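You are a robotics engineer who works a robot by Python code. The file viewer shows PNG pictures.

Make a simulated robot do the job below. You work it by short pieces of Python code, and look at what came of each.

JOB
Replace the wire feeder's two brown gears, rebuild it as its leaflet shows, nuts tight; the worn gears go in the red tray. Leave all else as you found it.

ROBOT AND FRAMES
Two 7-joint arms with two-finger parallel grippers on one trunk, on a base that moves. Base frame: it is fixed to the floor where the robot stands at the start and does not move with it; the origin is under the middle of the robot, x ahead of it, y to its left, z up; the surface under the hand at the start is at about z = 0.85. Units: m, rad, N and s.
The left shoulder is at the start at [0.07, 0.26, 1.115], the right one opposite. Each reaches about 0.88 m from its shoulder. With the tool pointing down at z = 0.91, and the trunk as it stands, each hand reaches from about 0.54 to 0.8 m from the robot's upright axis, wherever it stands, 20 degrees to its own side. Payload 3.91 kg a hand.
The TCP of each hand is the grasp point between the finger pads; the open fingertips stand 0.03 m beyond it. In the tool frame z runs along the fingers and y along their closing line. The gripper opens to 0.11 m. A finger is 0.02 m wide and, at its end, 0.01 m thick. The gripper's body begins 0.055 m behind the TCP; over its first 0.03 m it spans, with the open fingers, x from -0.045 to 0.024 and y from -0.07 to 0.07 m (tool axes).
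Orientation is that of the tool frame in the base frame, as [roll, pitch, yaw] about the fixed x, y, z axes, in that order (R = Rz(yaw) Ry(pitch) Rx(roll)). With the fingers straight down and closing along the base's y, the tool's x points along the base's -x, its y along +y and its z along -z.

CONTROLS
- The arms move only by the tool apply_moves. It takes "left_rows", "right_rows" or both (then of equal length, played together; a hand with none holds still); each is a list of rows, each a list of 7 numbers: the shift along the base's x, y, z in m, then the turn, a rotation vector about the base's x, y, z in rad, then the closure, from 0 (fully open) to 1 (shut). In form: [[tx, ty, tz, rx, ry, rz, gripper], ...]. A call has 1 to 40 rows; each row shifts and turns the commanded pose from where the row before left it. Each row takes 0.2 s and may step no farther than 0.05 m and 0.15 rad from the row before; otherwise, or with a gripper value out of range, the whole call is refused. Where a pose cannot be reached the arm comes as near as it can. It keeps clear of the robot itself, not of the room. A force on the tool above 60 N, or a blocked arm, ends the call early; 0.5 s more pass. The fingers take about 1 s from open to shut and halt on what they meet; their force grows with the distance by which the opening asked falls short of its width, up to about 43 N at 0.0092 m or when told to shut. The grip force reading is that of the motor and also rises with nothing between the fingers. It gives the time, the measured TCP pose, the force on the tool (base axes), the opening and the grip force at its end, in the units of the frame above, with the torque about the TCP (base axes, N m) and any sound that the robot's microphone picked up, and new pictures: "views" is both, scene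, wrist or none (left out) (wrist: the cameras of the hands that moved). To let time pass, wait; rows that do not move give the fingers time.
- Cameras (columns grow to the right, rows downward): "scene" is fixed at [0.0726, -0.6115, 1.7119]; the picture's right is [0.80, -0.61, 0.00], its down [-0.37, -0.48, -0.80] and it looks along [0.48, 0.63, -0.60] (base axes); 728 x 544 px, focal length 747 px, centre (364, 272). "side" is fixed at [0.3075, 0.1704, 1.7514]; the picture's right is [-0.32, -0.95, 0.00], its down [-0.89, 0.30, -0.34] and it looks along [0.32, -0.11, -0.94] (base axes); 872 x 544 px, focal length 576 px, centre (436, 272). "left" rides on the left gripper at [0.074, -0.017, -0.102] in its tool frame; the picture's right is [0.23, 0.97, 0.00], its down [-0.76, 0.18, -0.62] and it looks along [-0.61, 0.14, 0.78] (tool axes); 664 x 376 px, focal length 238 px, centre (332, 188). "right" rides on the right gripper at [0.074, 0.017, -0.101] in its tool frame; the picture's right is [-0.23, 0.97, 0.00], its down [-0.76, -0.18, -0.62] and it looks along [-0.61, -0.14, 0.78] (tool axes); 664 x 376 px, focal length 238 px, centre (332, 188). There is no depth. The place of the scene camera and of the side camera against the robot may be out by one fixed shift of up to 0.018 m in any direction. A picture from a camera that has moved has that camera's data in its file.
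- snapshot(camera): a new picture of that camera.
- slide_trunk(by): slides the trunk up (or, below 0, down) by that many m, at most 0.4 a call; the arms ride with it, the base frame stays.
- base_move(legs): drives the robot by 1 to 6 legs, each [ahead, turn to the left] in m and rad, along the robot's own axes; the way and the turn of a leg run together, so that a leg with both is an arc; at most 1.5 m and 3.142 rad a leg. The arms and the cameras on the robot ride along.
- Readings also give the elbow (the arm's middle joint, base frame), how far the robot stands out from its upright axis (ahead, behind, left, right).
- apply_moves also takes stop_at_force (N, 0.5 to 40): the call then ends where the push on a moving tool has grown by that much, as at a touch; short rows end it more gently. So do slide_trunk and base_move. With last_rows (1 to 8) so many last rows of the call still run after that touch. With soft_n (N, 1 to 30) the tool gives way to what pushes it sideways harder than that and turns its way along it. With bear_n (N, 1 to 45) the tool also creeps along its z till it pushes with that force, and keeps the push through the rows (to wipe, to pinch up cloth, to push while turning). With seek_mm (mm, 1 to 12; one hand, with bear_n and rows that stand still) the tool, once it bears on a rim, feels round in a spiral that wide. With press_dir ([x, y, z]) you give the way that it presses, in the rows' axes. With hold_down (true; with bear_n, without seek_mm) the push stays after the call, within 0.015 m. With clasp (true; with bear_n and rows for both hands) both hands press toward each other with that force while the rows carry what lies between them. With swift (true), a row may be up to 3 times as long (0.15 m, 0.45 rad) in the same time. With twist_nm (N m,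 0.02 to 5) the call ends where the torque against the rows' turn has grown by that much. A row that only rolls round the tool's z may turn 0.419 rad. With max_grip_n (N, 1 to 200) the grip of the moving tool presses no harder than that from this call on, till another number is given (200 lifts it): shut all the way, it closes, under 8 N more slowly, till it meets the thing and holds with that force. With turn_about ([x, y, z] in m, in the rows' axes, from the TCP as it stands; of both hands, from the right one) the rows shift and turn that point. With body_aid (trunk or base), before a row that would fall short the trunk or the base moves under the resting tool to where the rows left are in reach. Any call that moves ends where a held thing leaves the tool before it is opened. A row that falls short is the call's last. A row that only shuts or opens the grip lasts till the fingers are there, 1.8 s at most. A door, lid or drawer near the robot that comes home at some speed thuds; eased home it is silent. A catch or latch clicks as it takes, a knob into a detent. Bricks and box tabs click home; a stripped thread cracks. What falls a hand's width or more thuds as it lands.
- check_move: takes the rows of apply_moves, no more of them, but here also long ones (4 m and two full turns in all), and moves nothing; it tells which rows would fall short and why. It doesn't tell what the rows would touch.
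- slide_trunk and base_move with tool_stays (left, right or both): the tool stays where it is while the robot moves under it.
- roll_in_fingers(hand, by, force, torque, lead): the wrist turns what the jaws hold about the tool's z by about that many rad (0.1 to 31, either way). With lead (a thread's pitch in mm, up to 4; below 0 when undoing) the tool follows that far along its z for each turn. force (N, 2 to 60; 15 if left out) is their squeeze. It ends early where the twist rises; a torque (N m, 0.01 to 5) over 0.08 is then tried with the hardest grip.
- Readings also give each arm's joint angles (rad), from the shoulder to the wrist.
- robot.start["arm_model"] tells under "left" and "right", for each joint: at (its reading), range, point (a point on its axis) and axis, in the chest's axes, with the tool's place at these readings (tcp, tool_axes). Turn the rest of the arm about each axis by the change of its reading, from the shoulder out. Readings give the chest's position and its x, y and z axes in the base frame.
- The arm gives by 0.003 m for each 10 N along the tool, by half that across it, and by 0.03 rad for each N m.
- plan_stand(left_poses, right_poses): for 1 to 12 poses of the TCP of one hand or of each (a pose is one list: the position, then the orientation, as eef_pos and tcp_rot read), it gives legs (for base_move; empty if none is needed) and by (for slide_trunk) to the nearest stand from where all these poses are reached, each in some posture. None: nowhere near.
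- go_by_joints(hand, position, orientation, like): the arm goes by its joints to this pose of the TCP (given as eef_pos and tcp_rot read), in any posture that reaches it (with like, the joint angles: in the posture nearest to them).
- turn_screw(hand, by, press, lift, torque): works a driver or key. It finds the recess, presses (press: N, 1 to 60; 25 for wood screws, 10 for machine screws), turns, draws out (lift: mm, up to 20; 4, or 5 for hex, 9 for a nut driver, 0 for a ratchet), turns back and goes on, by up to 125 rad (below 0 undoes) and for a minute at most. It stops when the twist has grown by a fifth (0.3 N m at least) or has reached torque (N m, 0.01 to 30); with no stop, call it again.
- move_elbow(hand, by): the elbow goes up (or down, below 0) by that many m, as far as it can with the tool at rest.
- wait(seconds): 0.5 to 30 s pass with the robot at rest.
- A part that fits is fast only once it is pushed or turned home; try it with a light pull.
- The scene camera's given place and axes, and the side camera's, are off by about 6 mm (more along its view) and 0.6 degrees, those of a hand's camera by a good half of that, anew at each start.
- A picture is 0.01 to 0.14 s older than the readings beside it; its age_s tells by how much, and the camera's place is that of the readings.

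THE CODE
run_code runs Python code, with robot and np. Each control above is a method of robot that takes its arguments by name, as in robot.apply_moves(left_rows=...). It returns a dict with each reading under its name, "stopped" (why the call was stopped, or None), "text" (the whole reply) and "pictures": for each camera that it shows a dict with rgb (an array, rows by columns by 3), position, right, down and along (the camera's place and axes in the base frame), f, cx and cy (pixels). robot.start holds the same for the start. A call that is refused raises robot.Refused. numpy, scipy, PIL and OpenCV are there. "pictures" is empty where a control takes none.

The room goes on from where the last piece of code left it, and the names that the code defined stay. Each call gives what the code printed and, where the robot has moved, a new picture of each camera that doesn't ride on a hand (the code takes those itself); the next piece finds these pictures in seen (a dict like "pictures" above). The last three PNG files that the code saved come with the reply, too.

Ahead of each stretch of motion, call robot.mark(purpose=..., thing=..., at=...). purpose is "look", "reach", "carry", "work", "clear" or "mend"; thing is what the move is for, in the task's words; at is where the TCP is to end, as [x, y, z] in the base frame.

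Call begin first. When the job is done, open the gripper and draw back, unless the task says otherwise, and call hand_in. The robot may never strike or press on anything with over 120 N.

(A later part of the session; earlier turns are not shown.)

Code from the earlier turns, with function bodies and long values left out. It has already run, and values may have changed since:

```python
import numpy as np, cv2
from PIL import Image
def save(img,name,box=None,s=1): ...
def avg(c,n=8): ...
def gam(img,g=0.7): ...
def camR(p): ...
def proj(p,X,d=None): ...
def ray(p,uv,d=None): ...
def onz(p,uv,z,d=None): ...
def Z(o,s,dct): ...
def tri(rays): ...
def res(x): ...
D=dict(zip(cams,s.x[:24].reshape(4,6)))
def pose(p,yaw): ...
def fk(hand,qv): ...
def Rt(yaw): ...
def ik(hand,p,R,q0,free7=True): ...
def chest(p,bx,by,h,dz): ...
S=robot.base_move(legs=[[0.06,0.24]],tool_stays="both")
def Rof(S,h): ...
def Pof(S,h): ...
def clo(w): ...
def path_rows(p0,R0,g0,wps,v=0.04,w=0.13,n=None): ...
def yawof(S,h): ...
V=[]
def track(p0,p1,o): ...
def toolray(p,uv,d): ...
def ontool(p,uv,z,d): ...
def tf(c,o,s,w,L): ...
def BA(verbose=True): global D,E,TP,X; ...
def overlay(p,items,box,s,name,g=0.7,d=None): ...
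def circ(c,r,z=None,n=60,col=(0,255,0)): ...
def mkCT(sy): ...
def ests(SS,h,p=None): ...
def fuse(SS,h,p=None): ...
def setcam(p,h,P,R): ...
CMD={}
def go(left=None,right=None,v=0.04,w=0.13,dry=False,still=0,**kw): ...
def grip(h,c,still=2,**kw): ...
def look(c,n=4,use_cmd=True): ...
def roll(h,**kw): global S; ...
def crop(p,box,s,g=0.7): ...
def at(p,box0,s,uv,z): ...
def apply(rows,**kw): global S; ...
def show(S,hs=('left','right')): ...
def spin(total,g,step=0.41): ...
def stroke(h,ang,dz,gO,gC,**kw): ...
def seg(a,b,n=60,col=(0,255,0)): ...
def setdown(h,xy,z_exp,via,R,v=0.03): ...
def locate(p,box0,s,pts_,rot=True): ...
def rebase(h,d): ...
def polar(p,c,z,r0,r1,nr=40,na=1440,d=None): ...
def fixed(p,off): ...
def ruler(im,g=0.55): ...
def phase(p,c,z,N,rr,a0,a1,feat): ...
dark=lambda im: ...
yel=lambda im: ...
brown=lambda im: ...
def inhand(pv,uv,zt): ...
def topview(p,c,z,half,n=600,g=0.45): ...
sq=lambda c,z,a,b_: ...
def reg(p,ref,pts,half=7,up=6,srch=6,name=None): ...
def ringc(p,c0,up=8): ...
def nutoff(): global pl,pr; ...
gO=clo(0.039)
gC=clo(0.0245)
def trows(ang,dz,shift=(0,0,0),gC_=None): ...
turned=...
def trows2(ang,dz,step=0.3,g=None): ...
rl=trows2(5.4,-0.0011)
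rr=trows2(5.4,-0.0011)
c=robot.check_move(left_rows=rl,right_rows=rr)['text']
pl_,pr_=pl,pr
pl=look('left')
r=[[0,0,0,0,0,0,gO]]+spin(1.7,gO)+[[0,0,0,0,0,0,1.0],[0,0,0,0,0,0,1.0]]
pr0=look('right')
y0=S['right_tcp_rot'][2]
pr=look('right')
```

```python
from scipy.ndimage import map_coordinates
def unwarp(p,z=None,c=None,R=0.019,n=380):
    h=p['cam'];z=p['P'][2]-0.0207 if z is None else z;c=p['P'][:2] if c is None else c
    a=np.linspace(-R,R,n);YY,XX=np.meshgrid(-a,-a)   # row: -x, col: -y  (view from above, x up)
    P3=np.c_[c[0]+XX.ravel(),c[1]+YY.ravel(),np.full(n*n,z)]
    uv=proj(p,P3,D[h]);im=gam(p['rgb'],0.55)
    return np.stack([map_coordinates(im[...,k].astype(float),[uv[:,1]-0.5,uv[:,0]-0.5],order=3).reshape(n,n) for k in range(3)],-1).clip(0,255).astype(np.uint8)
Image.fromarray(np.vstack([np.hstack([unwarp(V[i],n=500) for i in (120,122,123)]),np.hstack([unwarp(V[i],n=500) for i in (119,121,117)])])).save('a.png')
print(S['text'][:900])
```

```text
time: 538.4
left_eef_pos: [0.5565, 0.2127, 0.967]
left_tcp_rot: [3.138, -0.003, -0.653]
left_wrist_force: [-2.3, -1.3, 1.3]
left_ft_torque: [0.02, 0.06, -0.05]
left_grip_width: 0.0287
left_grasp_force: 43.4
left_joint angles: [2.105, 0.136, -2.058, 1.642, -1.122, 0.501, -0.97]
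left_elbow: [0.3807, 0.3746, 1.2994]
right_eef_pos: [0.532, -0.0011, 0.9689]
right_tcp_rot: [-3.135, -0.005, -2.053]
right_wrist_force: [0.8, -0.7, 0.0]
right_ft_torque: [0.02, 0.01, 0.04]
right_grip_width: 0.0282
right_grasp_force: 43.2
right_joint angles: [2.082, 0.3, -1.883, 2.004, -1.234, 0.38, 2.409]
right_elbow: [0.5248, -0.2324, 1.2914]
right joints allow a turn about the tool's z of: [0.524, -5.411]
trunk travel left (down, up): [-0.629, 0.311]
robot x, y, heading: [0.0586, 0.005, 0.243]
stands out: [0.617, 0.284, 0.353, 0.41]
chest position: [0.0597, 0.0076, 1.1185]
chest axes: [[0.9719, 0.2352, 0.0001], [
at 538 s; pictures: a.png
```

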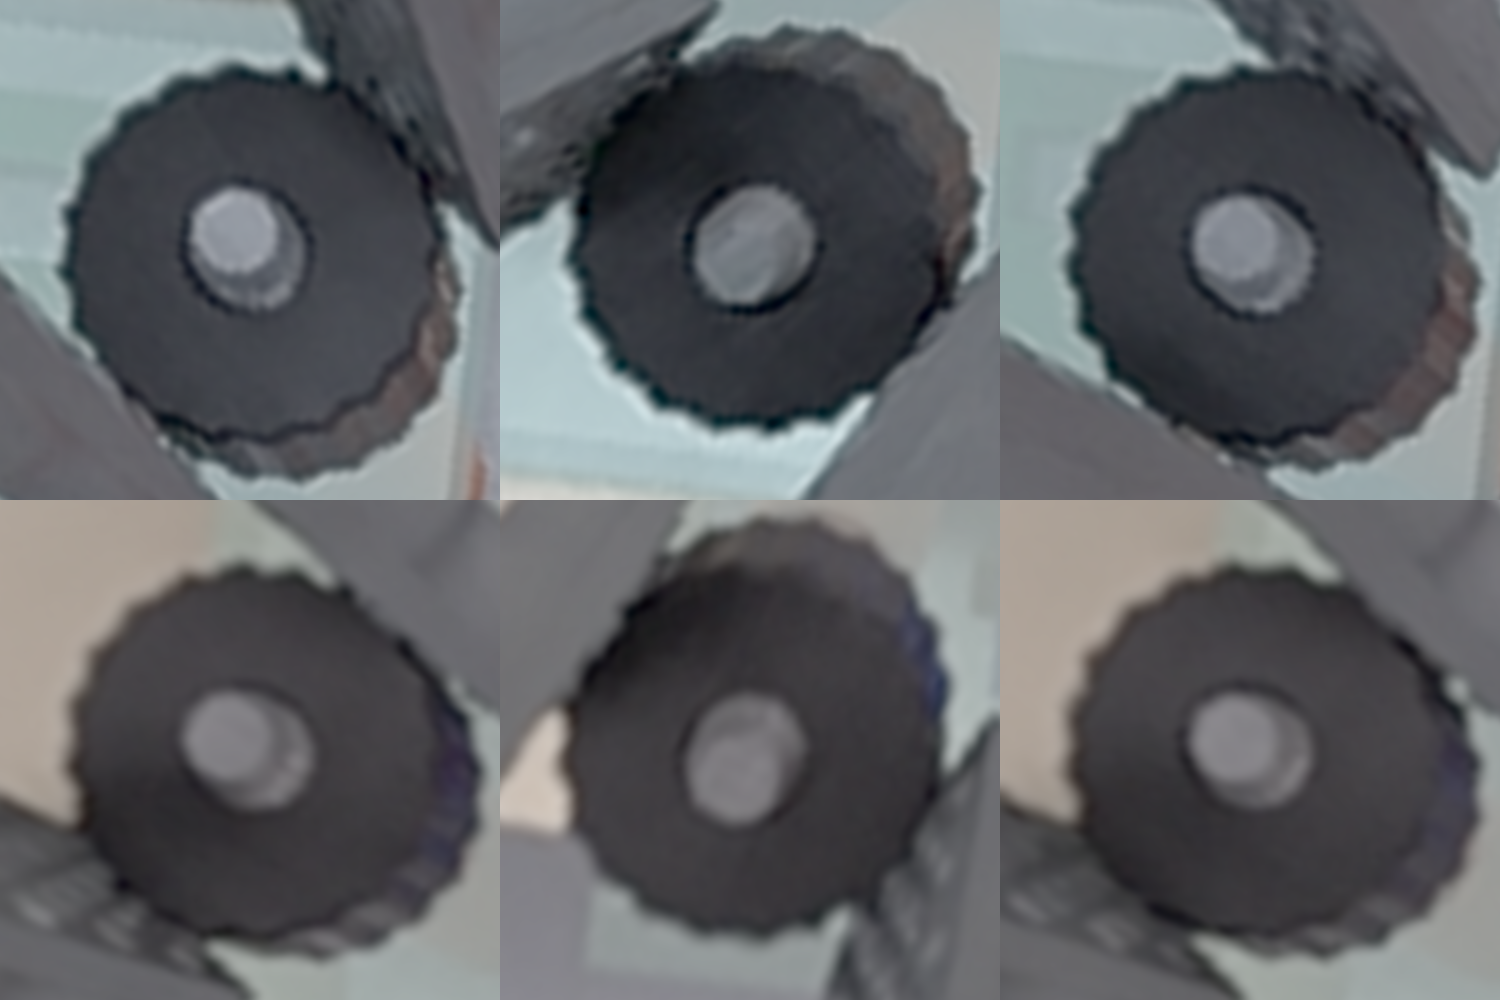

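```python
def knurl(p,Ns=(24,),span=1.0,verbose=True):
    h=p['cam'];z=p['P'][2]-0.0207;c=p['P'][:2].copy()
    away=np.arctan2(*(p['P']-np.array(p['position']))[[1,0]])
    im=gam(p['rgb'],0.55).mean(-1).astype(float)
    ang=away+np.linspace(-span,span,240);rs=np.linspace(0.011,0.018,141)
    A,Rr=np.meshgrid(ang,rs,indexing='ij')
    uv=proj(p,np.c_[c[0]+(Rr*np.cos(A)).ravel(),c[1]+(Rr*np.sin(A)).ravel(),np.full(A.size,z)],D[h])
    I=map_coordinates(im,[uv[:,1]-0.5,uv[:,0]-0.5],order=3).reshape(A.shape)
    g=np.diff(I,axis=1);e=[]
    for row in g:
        k=np.argmax(row);k0,k1=max(k-12,0),min(k+13,len(row));w=np.clip(row[k0:k1],0,None)**2;e.append((w*rs[k0:k1]).sum()/w.sum())
    e=np.array(e)*1000;out={}
    for N in Ns:
        M=np.c_[np.ones_like(ang),np.cos(ang),np.sin(ang),np.cos(N*ang),np.sin(N*ang)];x=np.linalg.lstsq(M,e,rcond=None)[0]
        ph=np.arctan2(x[4],x[3])/N%(2*np.pi/N);out[N]=(round(np.hypot(x[3],x[4]),3),round(ph,3))
    return out
for i in (116,118,120,122,123,115,117,119,121):
    print(i,V[i]['cam'],round(np.arctan2(V[i]['Rm'][1,0],V[i]['Rm'][0,0]),3),knurl(V[i],(20,22,24,26),0.9))
```

```text
116 right -2.383 {20: (np.float64(0.268), np.float64(0.23)), 22: (np.float64(0.124), np.float64(0.265)), 24: (np.float64(0.035), np.float64(0.124)), 26: (np.float64(0.042), np.float64(0.178))}
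118 right -2.379 {20: (np.float64(0.244), np.float64(0.144)), 22: (np.float64(0.069), np.float64(0.195)), 24: (np.float64(0.088), np.float64(0.074)), 26: (np.float64(0.048), np.float64(0.134))}
120 right -2.357 {20: (np.float64(0.272), np.float64(0.096)), 22: (np.float64(0.086), np.float64(0.136)), 24: (np.float64(0.053), np.float64(0.047)), 26: (np.float64(0.009), np.float64(0.134))}
122 right -0.649 {20: (np.float64(0.223), np.float64(0.078)), 22: (np.float64(0.04), np.float64(0.279)), 24: (np.float64(0.048), np.float64(0.041)), 26: (np.float64(0.019), np.float64(0.152))}
123 right -2.053 {20: (np.float64(0.254), np.float64(0.071)), 22: (np.float64(0.041), np.float64(0.143)), 24: (np.float64(0.098), np.float64(0.067)), 26: (np.float64(0.044), np.float64(0.134))}
115 left -2.38 {20: (np.float64(0.249), np.float64(0.199)), 22: (np.float64(0.175), np.float64(0.259)), 24: (np.float64(0.045), np.float64(0.008)), 26: (np.float64(0.04), np.float64(0.022))}
117 left -2.384 {20: (np.float64(0.241), np.float64(0.104)), 22: (np.float64(0.105), np.float64(0.18)), 24: (np.float64(0.044), np.float64(0.127)), 26: (np.float64(0.034), np.float64(0.141))}
119 left -2.358 {20: (np.float64(0.23), np.float64(0.073)), 22: (np.float64(0.103), np.float64(0.162)), 24: (np.float64(0.027), np.float64(0.092)), 26: (np.float64(0.003), np.float64(0.191))}
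121 left -0.651 {20: (np.float64(0.205), np.float64(0.066)), 22: (np.float64(0.172), np.float64(0.017)), 24: (np.float64(0.038), np.float64(0.15)), 26: (np.float64(0.088), np.float64(0.079))}
at 538 s; pictures: none, as the robot has not moved
```

```python
for i,p_ in enumerate(V[:30]):
    if 'P' in p_ and 'cam' in p_:
        s_=p_.get('S',{});h=p_['cam']
        print(i,h,np.round(p_['P'],4),round(np.arctan2(p_['Rm'][1,0],p_['Rm'][0,0]),3),s_.get('time'),s_.get(h+'_grip_width'),s_.get(h+'_ft_torque'))
    else: print(i,list(p_.keys()))
```

```text
Traceback (most recent call last):
  File "code116", line 4, in <module>
    print(i,h,np.round(p_['P'],4),round(np.arctan2(p_['Rm'][1,0],p_['Rm'][0,0]),3),s_.get('time'),s_.get(h+'_grip_width'),s_.get(h+'_ft_torque'))
                                                   ~~^^^^^^
KeyError: 'Rm'
at 538 s; pictures: none, as the robot has not moved
```

```python
for i in (2,9,120,122,123,119,121):
    print(i,V[i]['cam'],knurl(V[i],(20,),0.8))
Image.fromarray(np.vstack([np.hstack([crop(V[i],(295,115,375,185),8) for i in (2,123)]),np.hstack([crop(V[i],(295,120,375,190),8) for i in (9,119)])])).save('a.png')
```

```text
2 right {20: (np.float64(0.271), np.float64(0.011))}
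9 left {20: (np.float64(0.269), np.float64(0.092))}
120 right {20: (np.float64(0.273), np.float64(0.098))}
122 right {20: (np.float64(0.234), np.float64(0.078))}
123 right {20: (np.float64(0.259), np.float64(0.072))}
119 left {20: (np.float64(0.229), np.float64(0.073))}
121 left {20: (np.float64(0.2), np.float64(0.065))}
at 538 s; pictures: a.png
```

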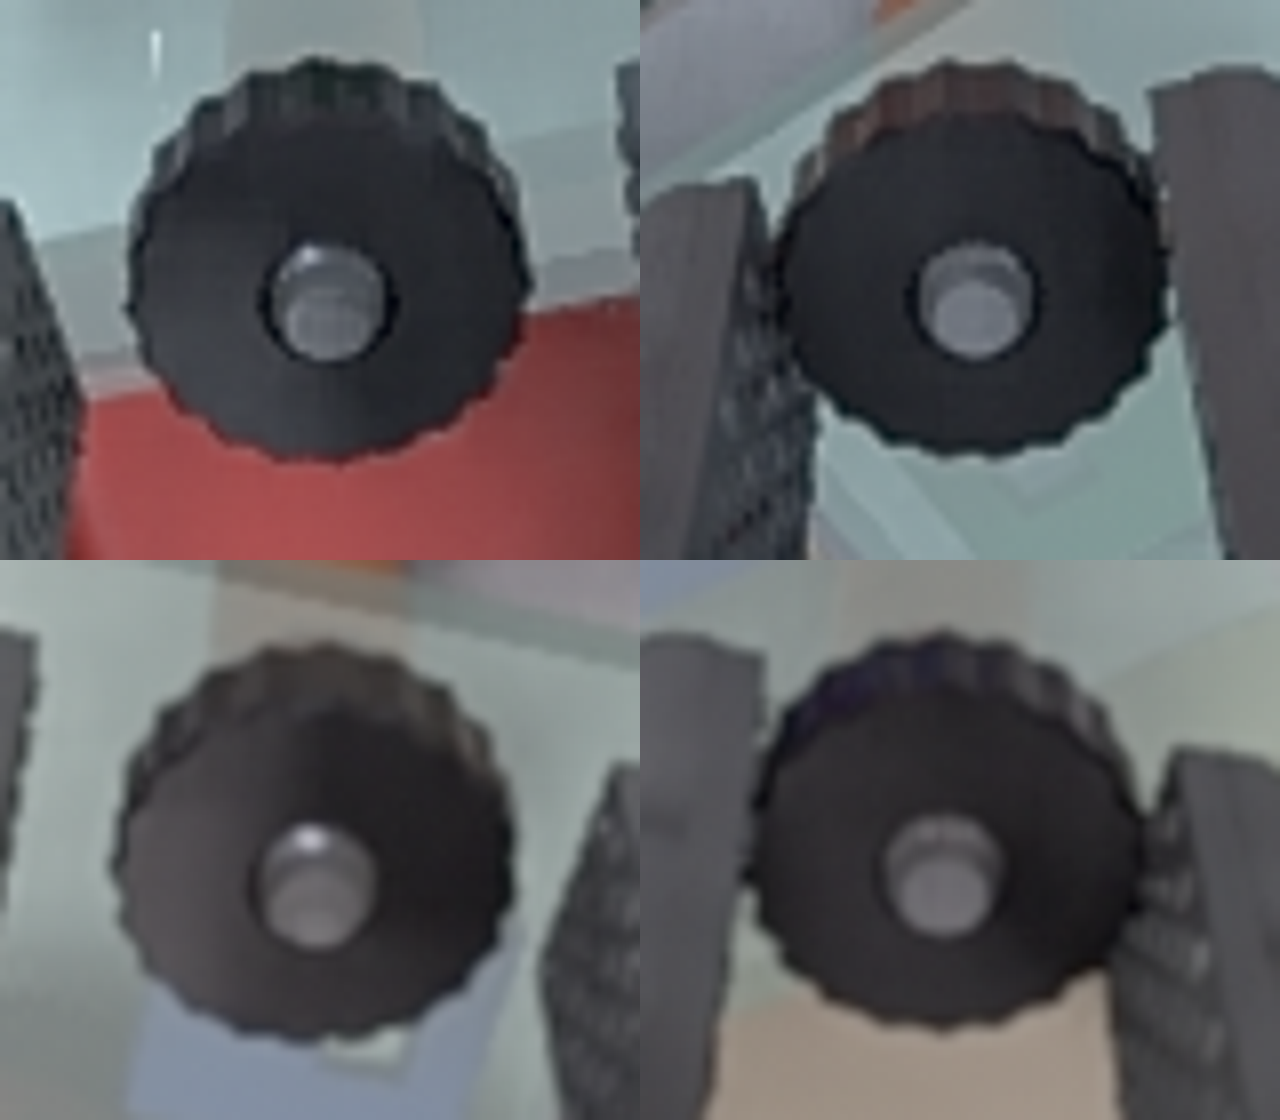

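```python
robot.mark(purpose="work",thing="left knurled nut",at=[0.5573,0.2139,0.968])
y0=S['left_tcp_rot'][2]
apply({'left':[[0,0,0,0,0,-0.07,1.0]]*12},twist_nm=0.45)
print('turned',y0-S['left_tcp_rot'][2])
pl=look('left');print(knurl(pl,(20,),0.8))
print(S['text'][-400:])
```

```text
left cmd [0.5573 0.2139 0.968 ] d mm [-0.3 -1.1 -0. ] rot [-0.002  0.001 -0.003] yaw 2.160 F [1.0, -0.3, 0.1] T [0.04, -0.14, -0.13] w 0.028 gf 42.8 q [ 2.13  0.12 -2.11  1.65 -1.06  0.52 -1.4 ]
  t 541.4 ['stopped in row 8 (left hand): the torque grew by the amount asked; the commanded pose is now the measured one']
turned 0.44999999999999996
view 124 left meas-cmd [-0.2 -1.3  0. ]
{20: (np.float64(0.222), np.float64(0.074))}
ut the tool's z of: [1.745, -4.538]
trunk travel left (down, up): [-0.629, 0.311]
robot x, y, heading: [0.0587, 0.005, 0.243]
stands out: [0.592, 0.284, 0.347, 0.41]
chest position: [0.0597, 0.0077, 1.1185]
chest axes: [[0.9719, 0.2352, 0.0], [-0.2352, 0.9719, 0.0001], [0.0, -0.0001, 1.0]]
stopped in row 8 (left hand): the torque grew by the amount asked; the commanded pose is now the measured one
at 541 s; pictures: scene, side
```

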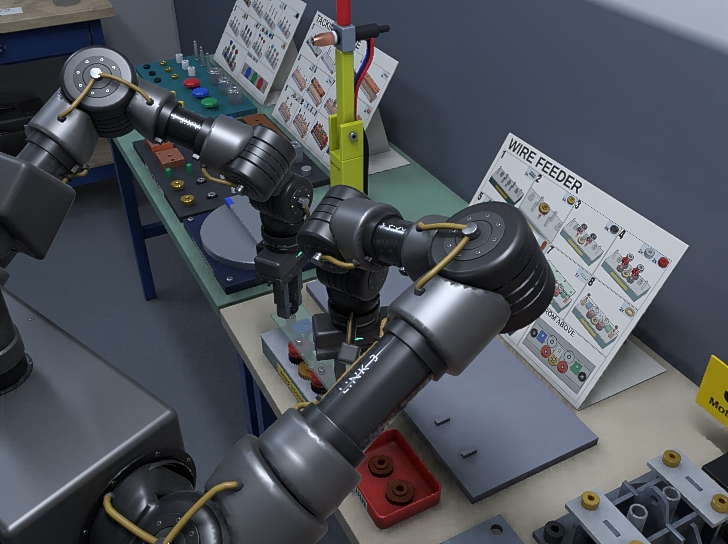

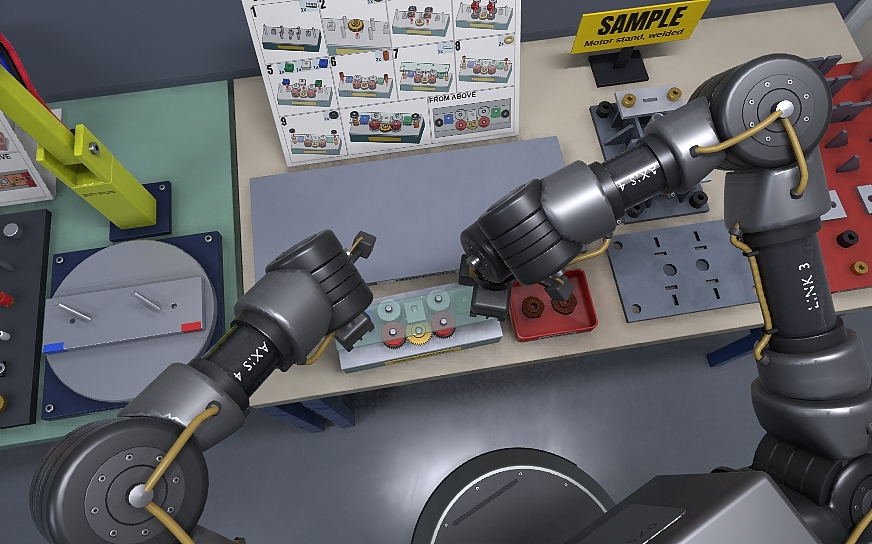

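```python
y0=S['left_tcp_rot'][2]
apply({'left':[[0,0,0,0,0,-0.07,1.0]]*6},twist_nm=0.8)
print('turned',y0-S['left_tcp_rot'][2])
pl=look('left');print(knurl(pl,(20,),0.8))
print(S['text'][-300:])
```

```text
left cmd [0.5573 0.2139 0.968 ] d mm [-0.8 -0.2 -0.5] rot [0.002 0.001 0.007] yaw 1.740 F [-0.1, 0.1, 0.5] T [-0.04, -0.01, 0.21] w 0.0288 gf 43.0 q [ 2.16  0.11 -2.16  1.66 -1.    0.54 -1.79]
  t 543.7 []
turned 0.41100000000000003
view 125 left meas-cmd [-0.8 -0.5 -0.6]
{20: (np.float64(0.263), np.float64(0.285))}
a turn about the tool's z of: [1.396, -4.887]
trunk travel left (down, up): [-0.629, 0.311]
robot x, y, heading: [0.0587, 0.005, 0.243]
stands out: [0.591, 0.284, 0.343, 0.41]
chest position: [0.0597, 0.0077, 1.1185]
chest axes: [[0.9719, 0.2353, 0.0], [-0.2353, 0.9719, 0.0001], [0.0, -0.0001, 1.0]]
at 544 s; pictures: scene, side
```

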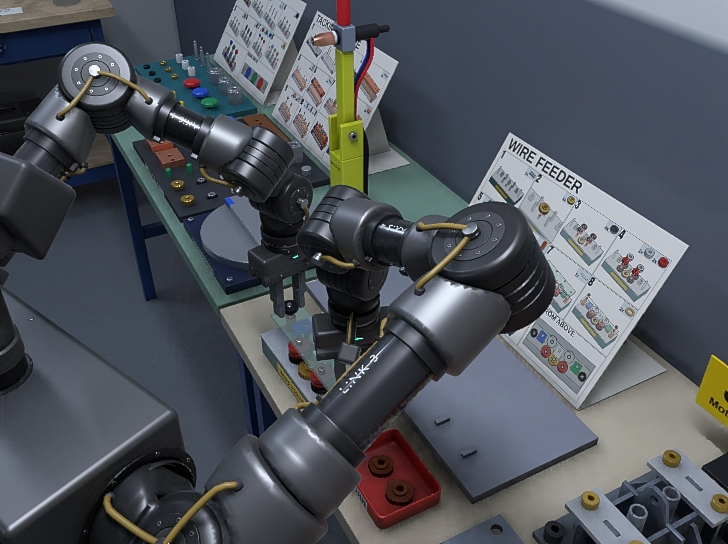

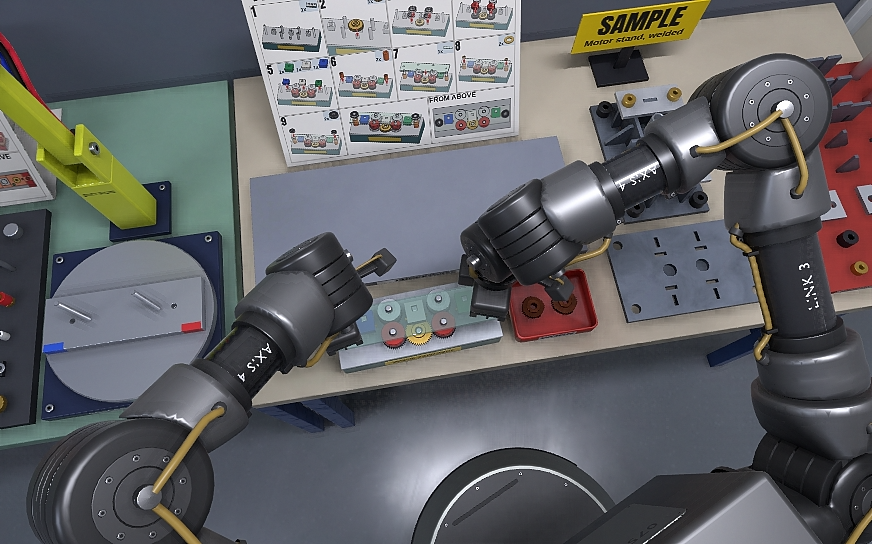

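```python
robot.mark(purpose="work",thing="right knurled nut",at=[0.5307,-0.0006,0.9687])
y0=S['right_tcp_rot'][2]
apply({'right':[[0,0,0,0,0,-0.07,1.0]]*6},twist_nm=0.5)
print('turned',y0-S['right_tcp_rot'][2])
pr=look('right');print(knurl(pr,(20,),0.8))
print(S['text'][-300:])
```

```text
right cmd [ 0.5307 -0.0006  0.9687] d mm [ 1.4  0.1 -0.1] rot [-0.006  0.     0.002] yaw 1.082 F [0.7, 0.4, 0.8] T [0.06, -0.01, -0.09] w 0.0281 gf 43.2 q [ 2.07  0.3  -1.87  2.   -1.25  0.38  2.53]
  t 544.8 ['stopped in row 3 (right hand): the torque grew by the amount asked; the commanded pose is now the measured one']
turned 0.1200000000000001
view 126 right meas-cmd [ 1.3 -0.1  0.2]
{20: (np.float64(0.236), np.float64(0.073))}
ng: [0.0586, 0.005, 0.243]
stands out: [0.591, 0.284, 0.343, 0.411]
chest position: [0.0597, 0.0078, 1.1185]
chest axes: [[0.9719, 0.2353, -0.0001], [-0.2353, 0.9719, 0.0], [0.0, 0.0, 1.0]]
stopped in row 3 (right hand): the torque grew by the amount asked; the commanded pose is now the measured one
at 545 s; pictures: scene, side
```

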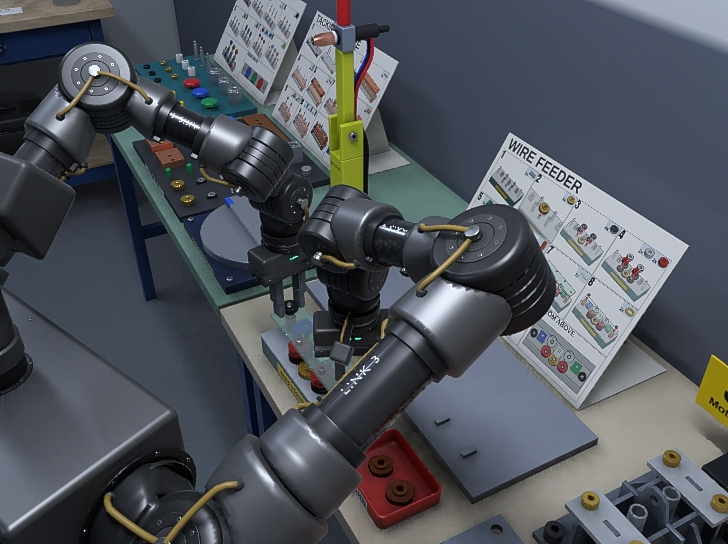

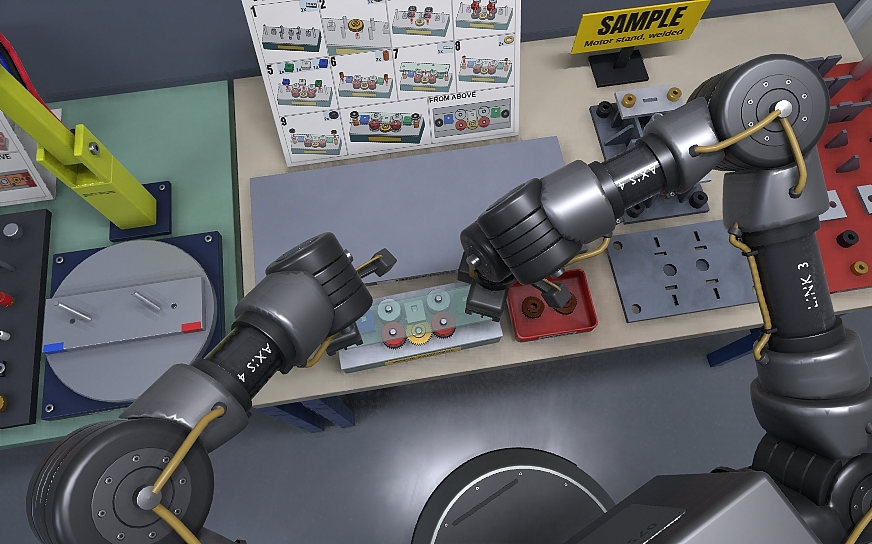

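```python
robot.mark(purpose="clear",thing="knurled nuts",at=[0.49,-0.12,1.07])
Pl,Rl=CMD['left'];Pr,Rr=CMD['right']
apply({'left':[[0,0,0,0,0,0,clo(0.046)]],'right':[[0,0,0,0,0,0,clo(0.046)]]})
L=[((Pl[0],Pl[1],1.0),Rl,clo(0.05)),((0.545,0.25,1.05),Rl,clo(0.08)),((0.51,0.36,1.07),Rl,0.0)]
Rw=[((Pr[0],Pr[1],1.0),Rr,clo(0.05)),((0.52,-0.035,1.05),Rr,clo(0.08)),((0.49,-0.12,1.07),Rr,0.0)]
go(left=L,right=Rw,v=0.028)
ps=avg('side',8);pc=avg('scene',8);pl=look('left');pr=look('right')
Image.fromarray(crop(ps,(310,250,620,390),5,0.9)).save('a.png')
Image.fromarray(crop(pc,(240,270,480,540),4,0.8)).save('b.png')
Image.fromarray(np.vstack([crop(pl,(0,0,664,376),2),crop(pr,(0,0,664,376),2)])).save('c.png')
```

```text
left cmd [0.5573 0.2139 0.968 ] d mm [-0.5 -0.4 -0.7] rot [-0.    -0.     0.001] yaw 1.740 F [-0.31, -0.21, 0.11] T [-0.02, 0.01, 0.0] w 0.0459 gf 0.1 q [ 2.16  0.11 -2.16  1.66 -1.    0.54 -1.79]
right cmd [ 0.5307 -0.0006  0.9687] d mm [ 1.1  0.3 -1. ] rot [-0.006  0.     0.002] yaw 1.082 F [-0.13, 0.29, -0.08] T [-0.01, 0.01, 0.02] w 0.0464 gf 0.0 q [ 2.07  0.3  -1.87  2.   -1.25  0.38  2.53]
  t 545.5 []
left cmd [0.51 0.36 1.07] d mm [-0.6 -0.4  0.8] rot [-0.004 -0.003 -0.   ] yaw 1.740 F [0.3, 0.2, -0.1] T [-0.01, 0.01, 0.01] w 0.1096 gf 0.1 q [ 2.43  0.41 -2.28  1.75 -1.13  0.7  -2.1 ]
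right cmd [ 0.49 -0.12  1.07] d mm [ 1.3 -1.6 -0.3] rot [-0.004 -0.001  0.004] yaw 1.082 F [0.8, -0.1, 0.3] T [0.01, 0.0, -0.03] w 0.1098 gf 0.0 q [ 2.47  0.6  -1.96  2.27 -1.22  0.65  2.48]
  t 548.0 []
view 127 left meas-cmd [-0.6 -0.9  0.7]
view 128 right meas-cmd [ 1.5 -1.4 -0. ]
at 548 s; pictures: scene, side, a.png, b.png, c.png
```

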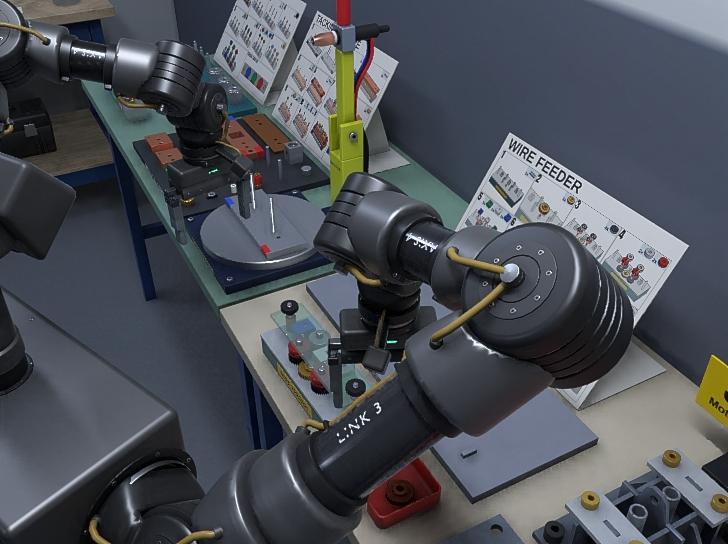

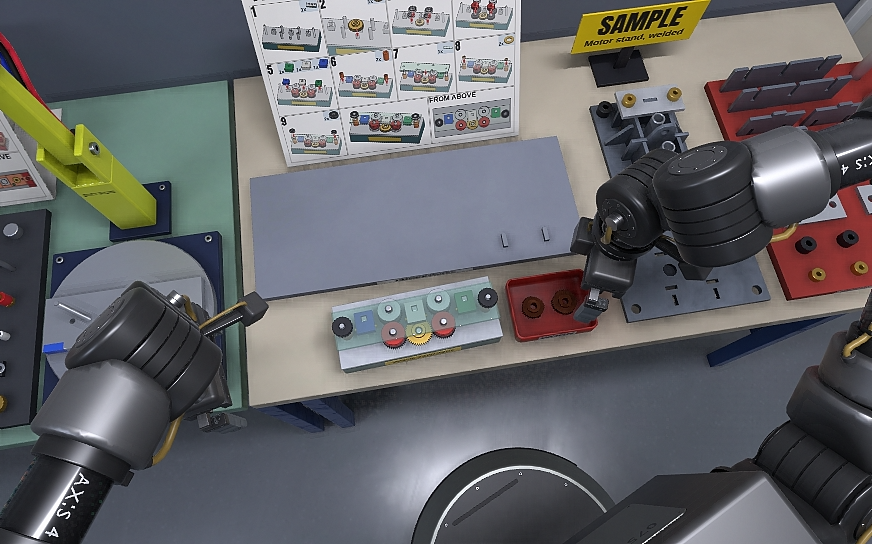

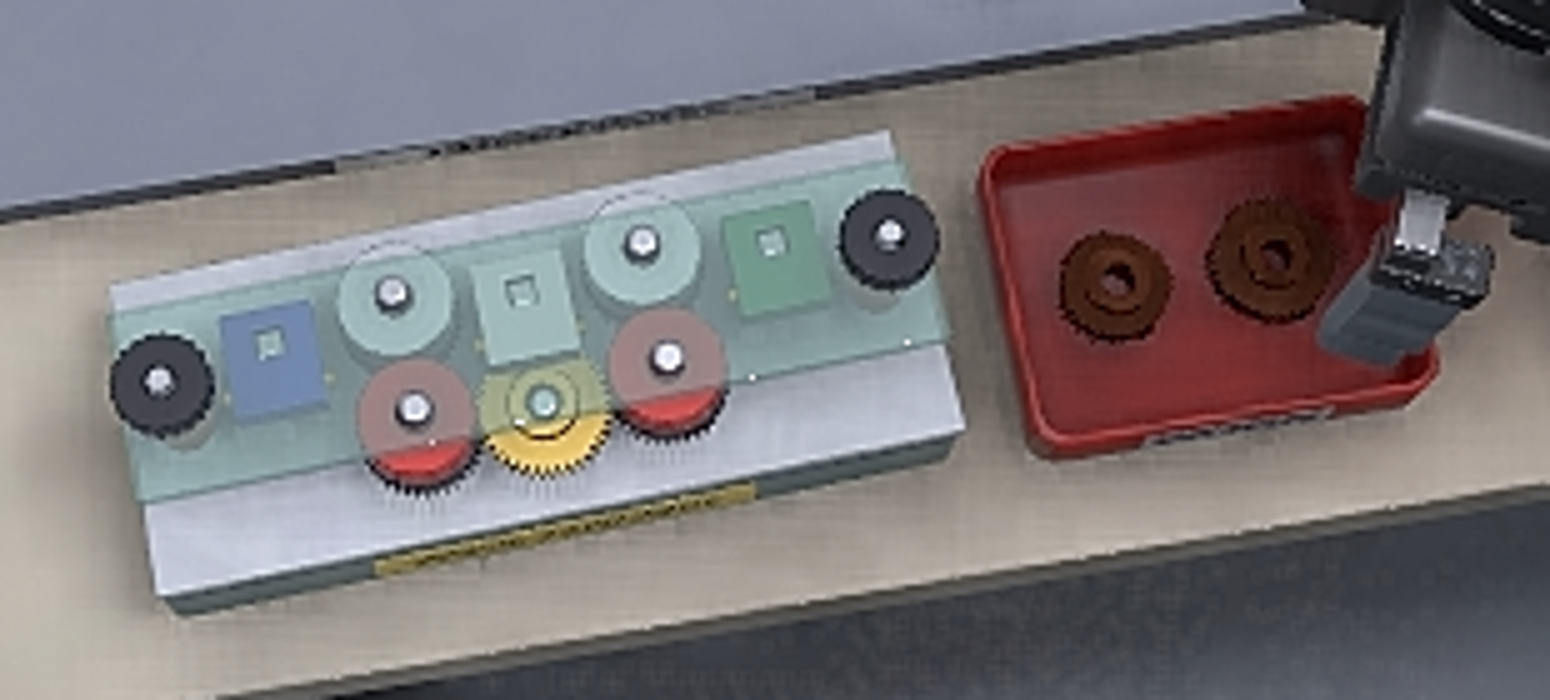

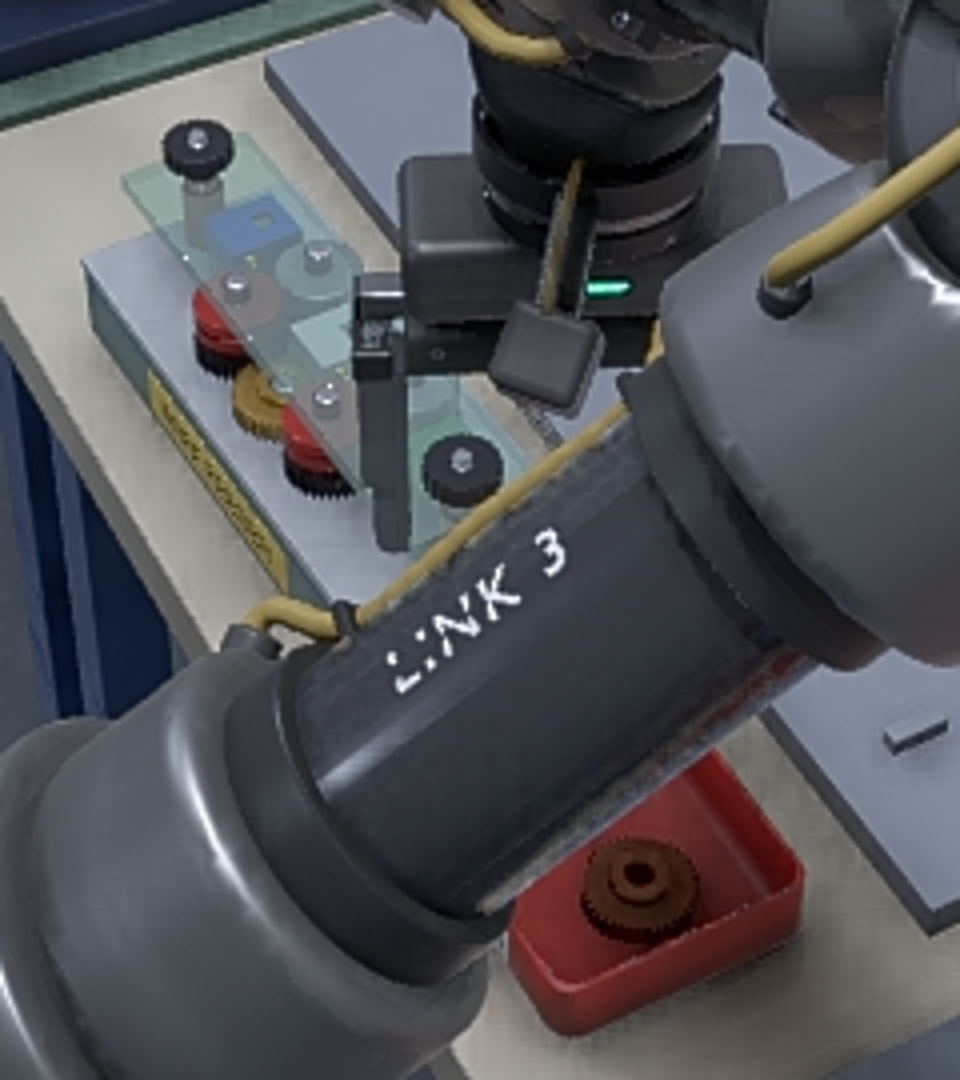

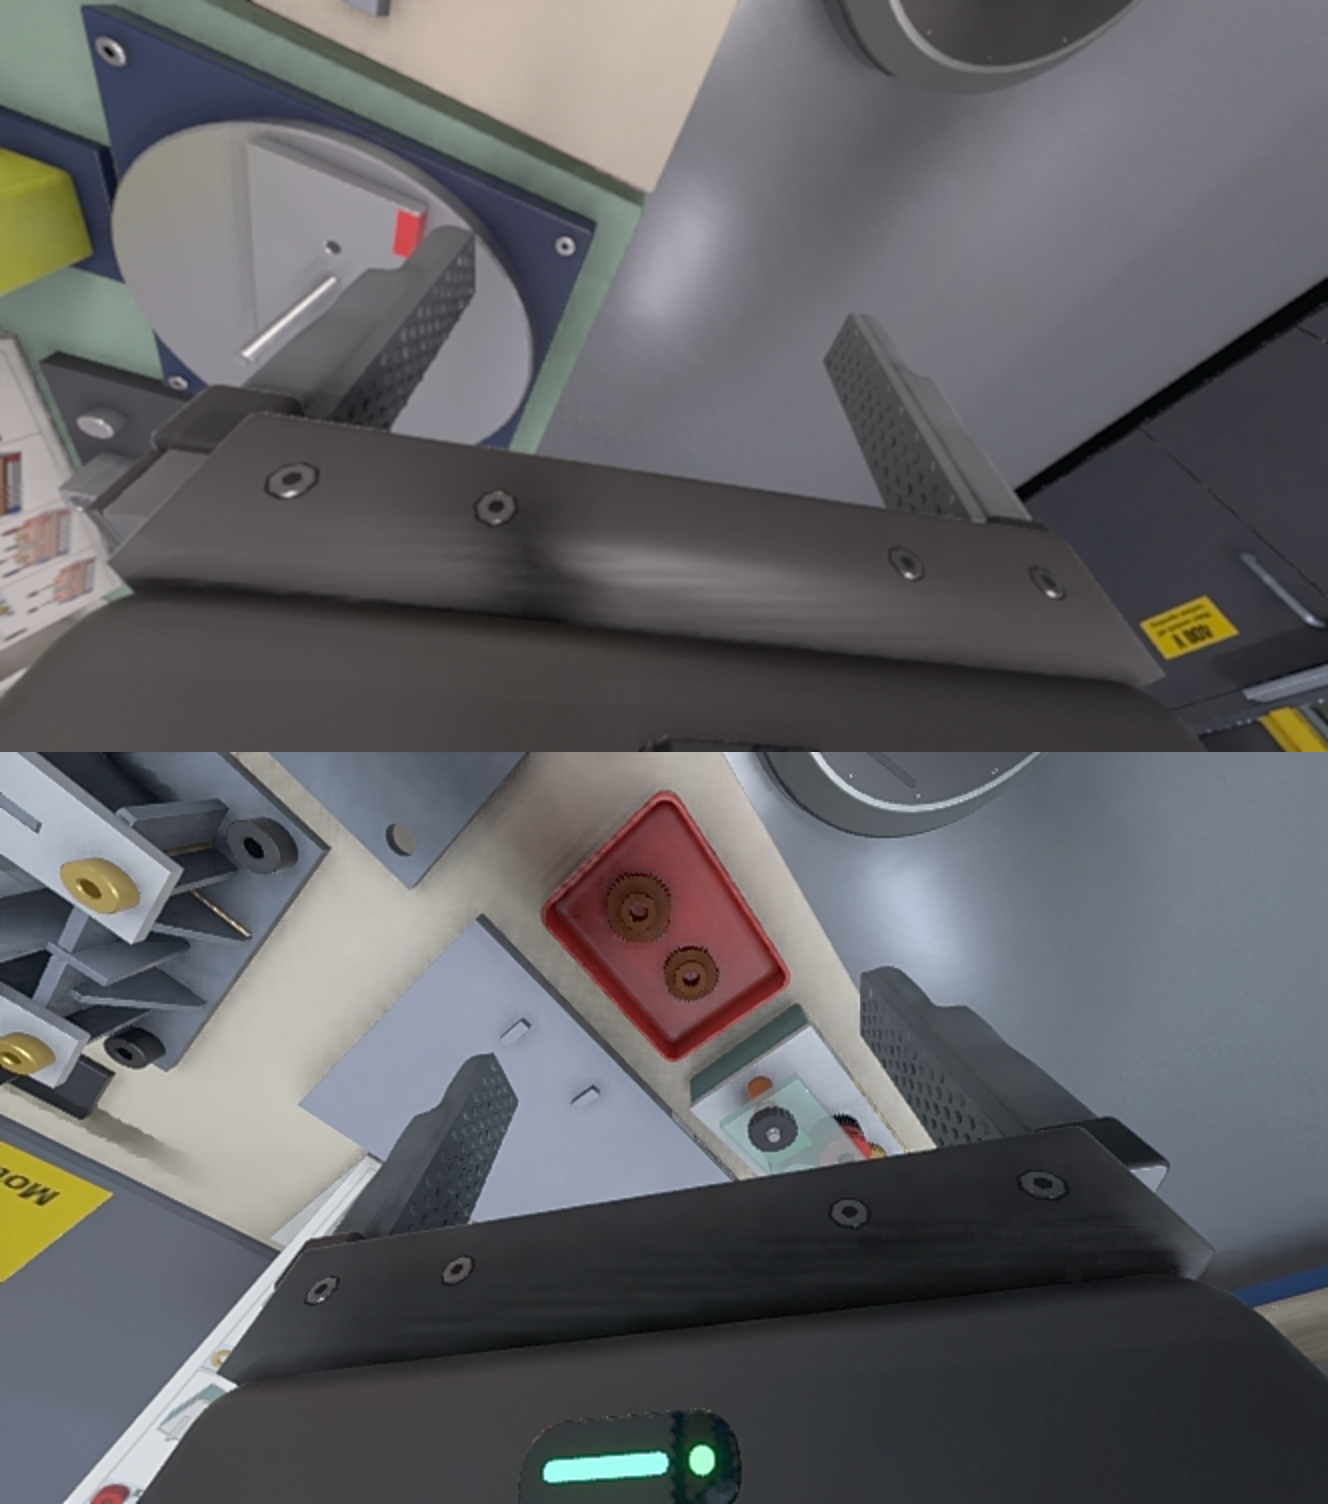

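```python
s0=robot.start['pictures']['side'];print(s0['position'],ps['position'])
Image.fromarray(np.vstack([s0['rgb'],ps['rgb'].astype(np.uint8)])).resize((1308,1632),Image.LANCZOS).save('a.png')
```

```text
[0.3075 0.1704 1.7514] [0.3075 0.1704 1.7514]
at 548 s; pictures: a.png
```

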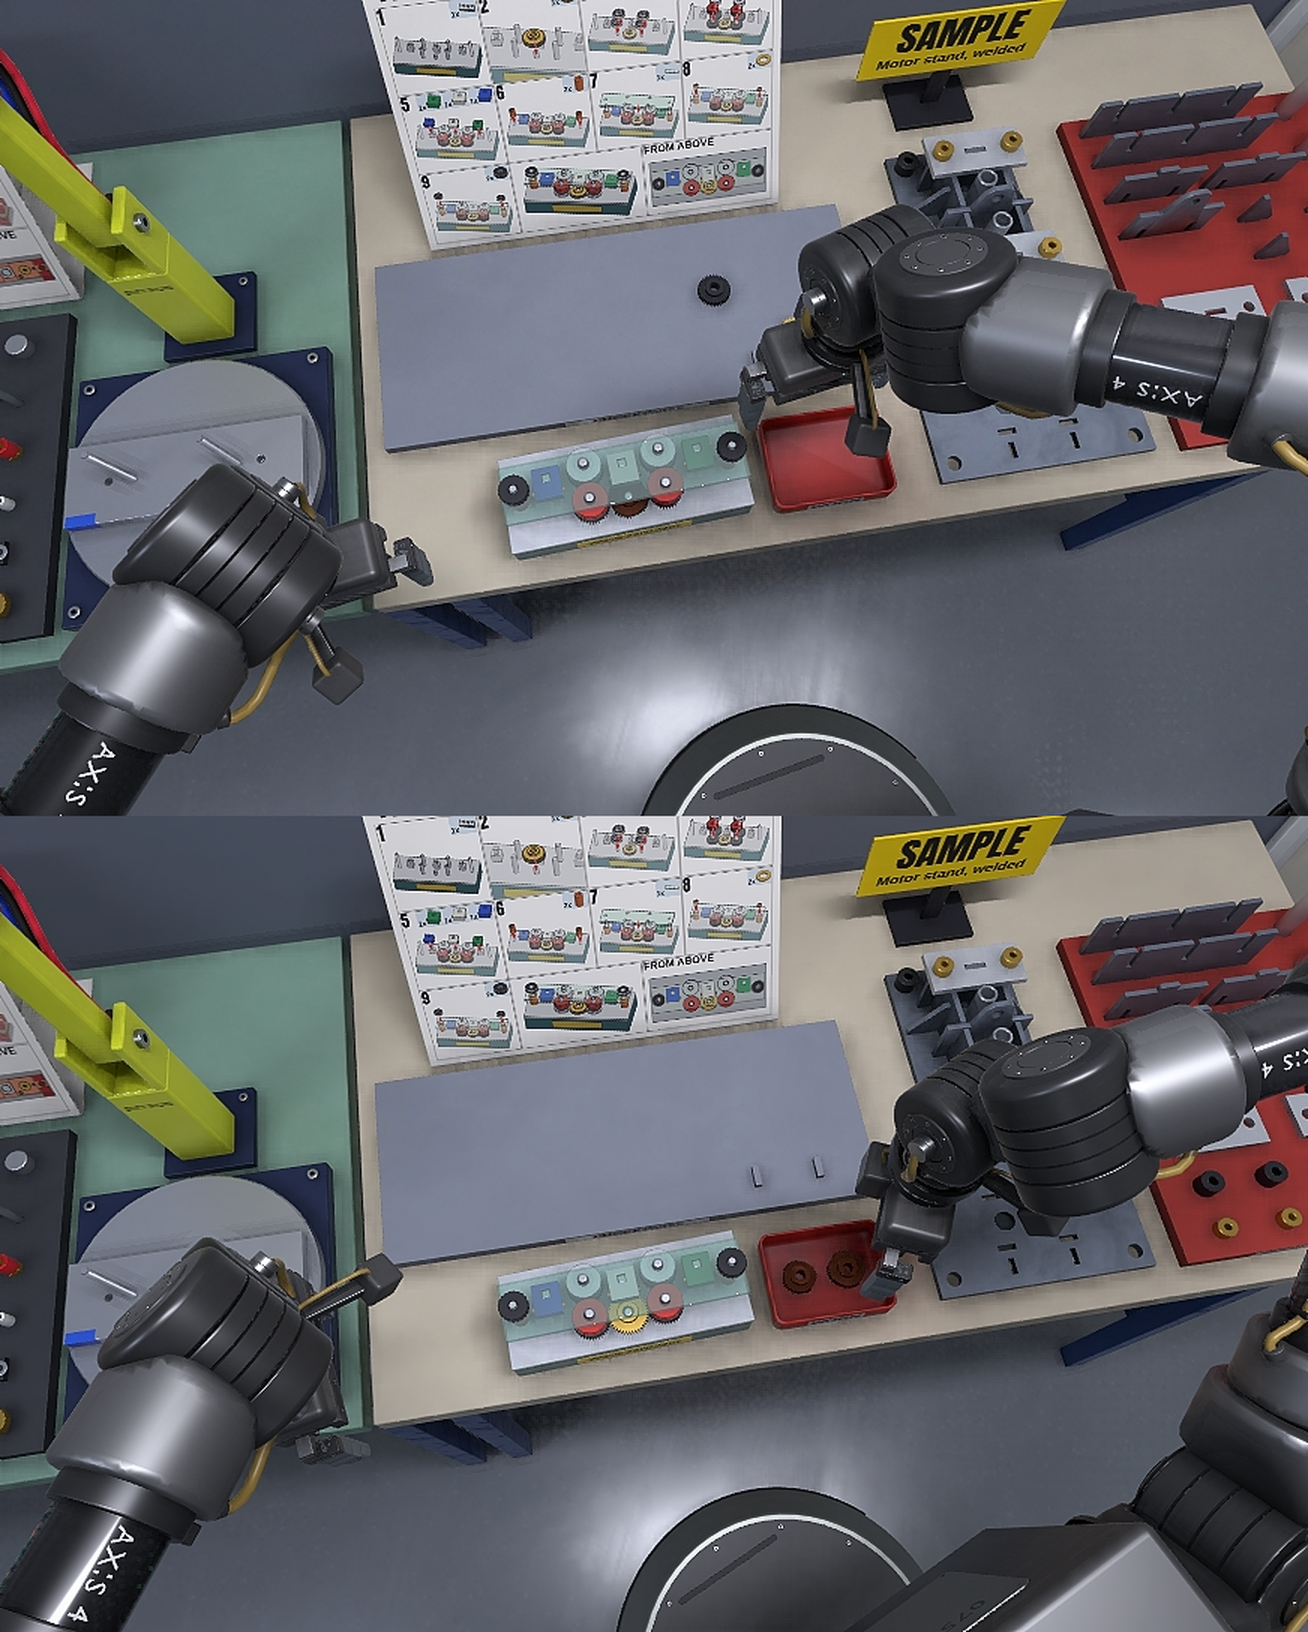

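Request:
hand_in()

```text
Handed in.
```

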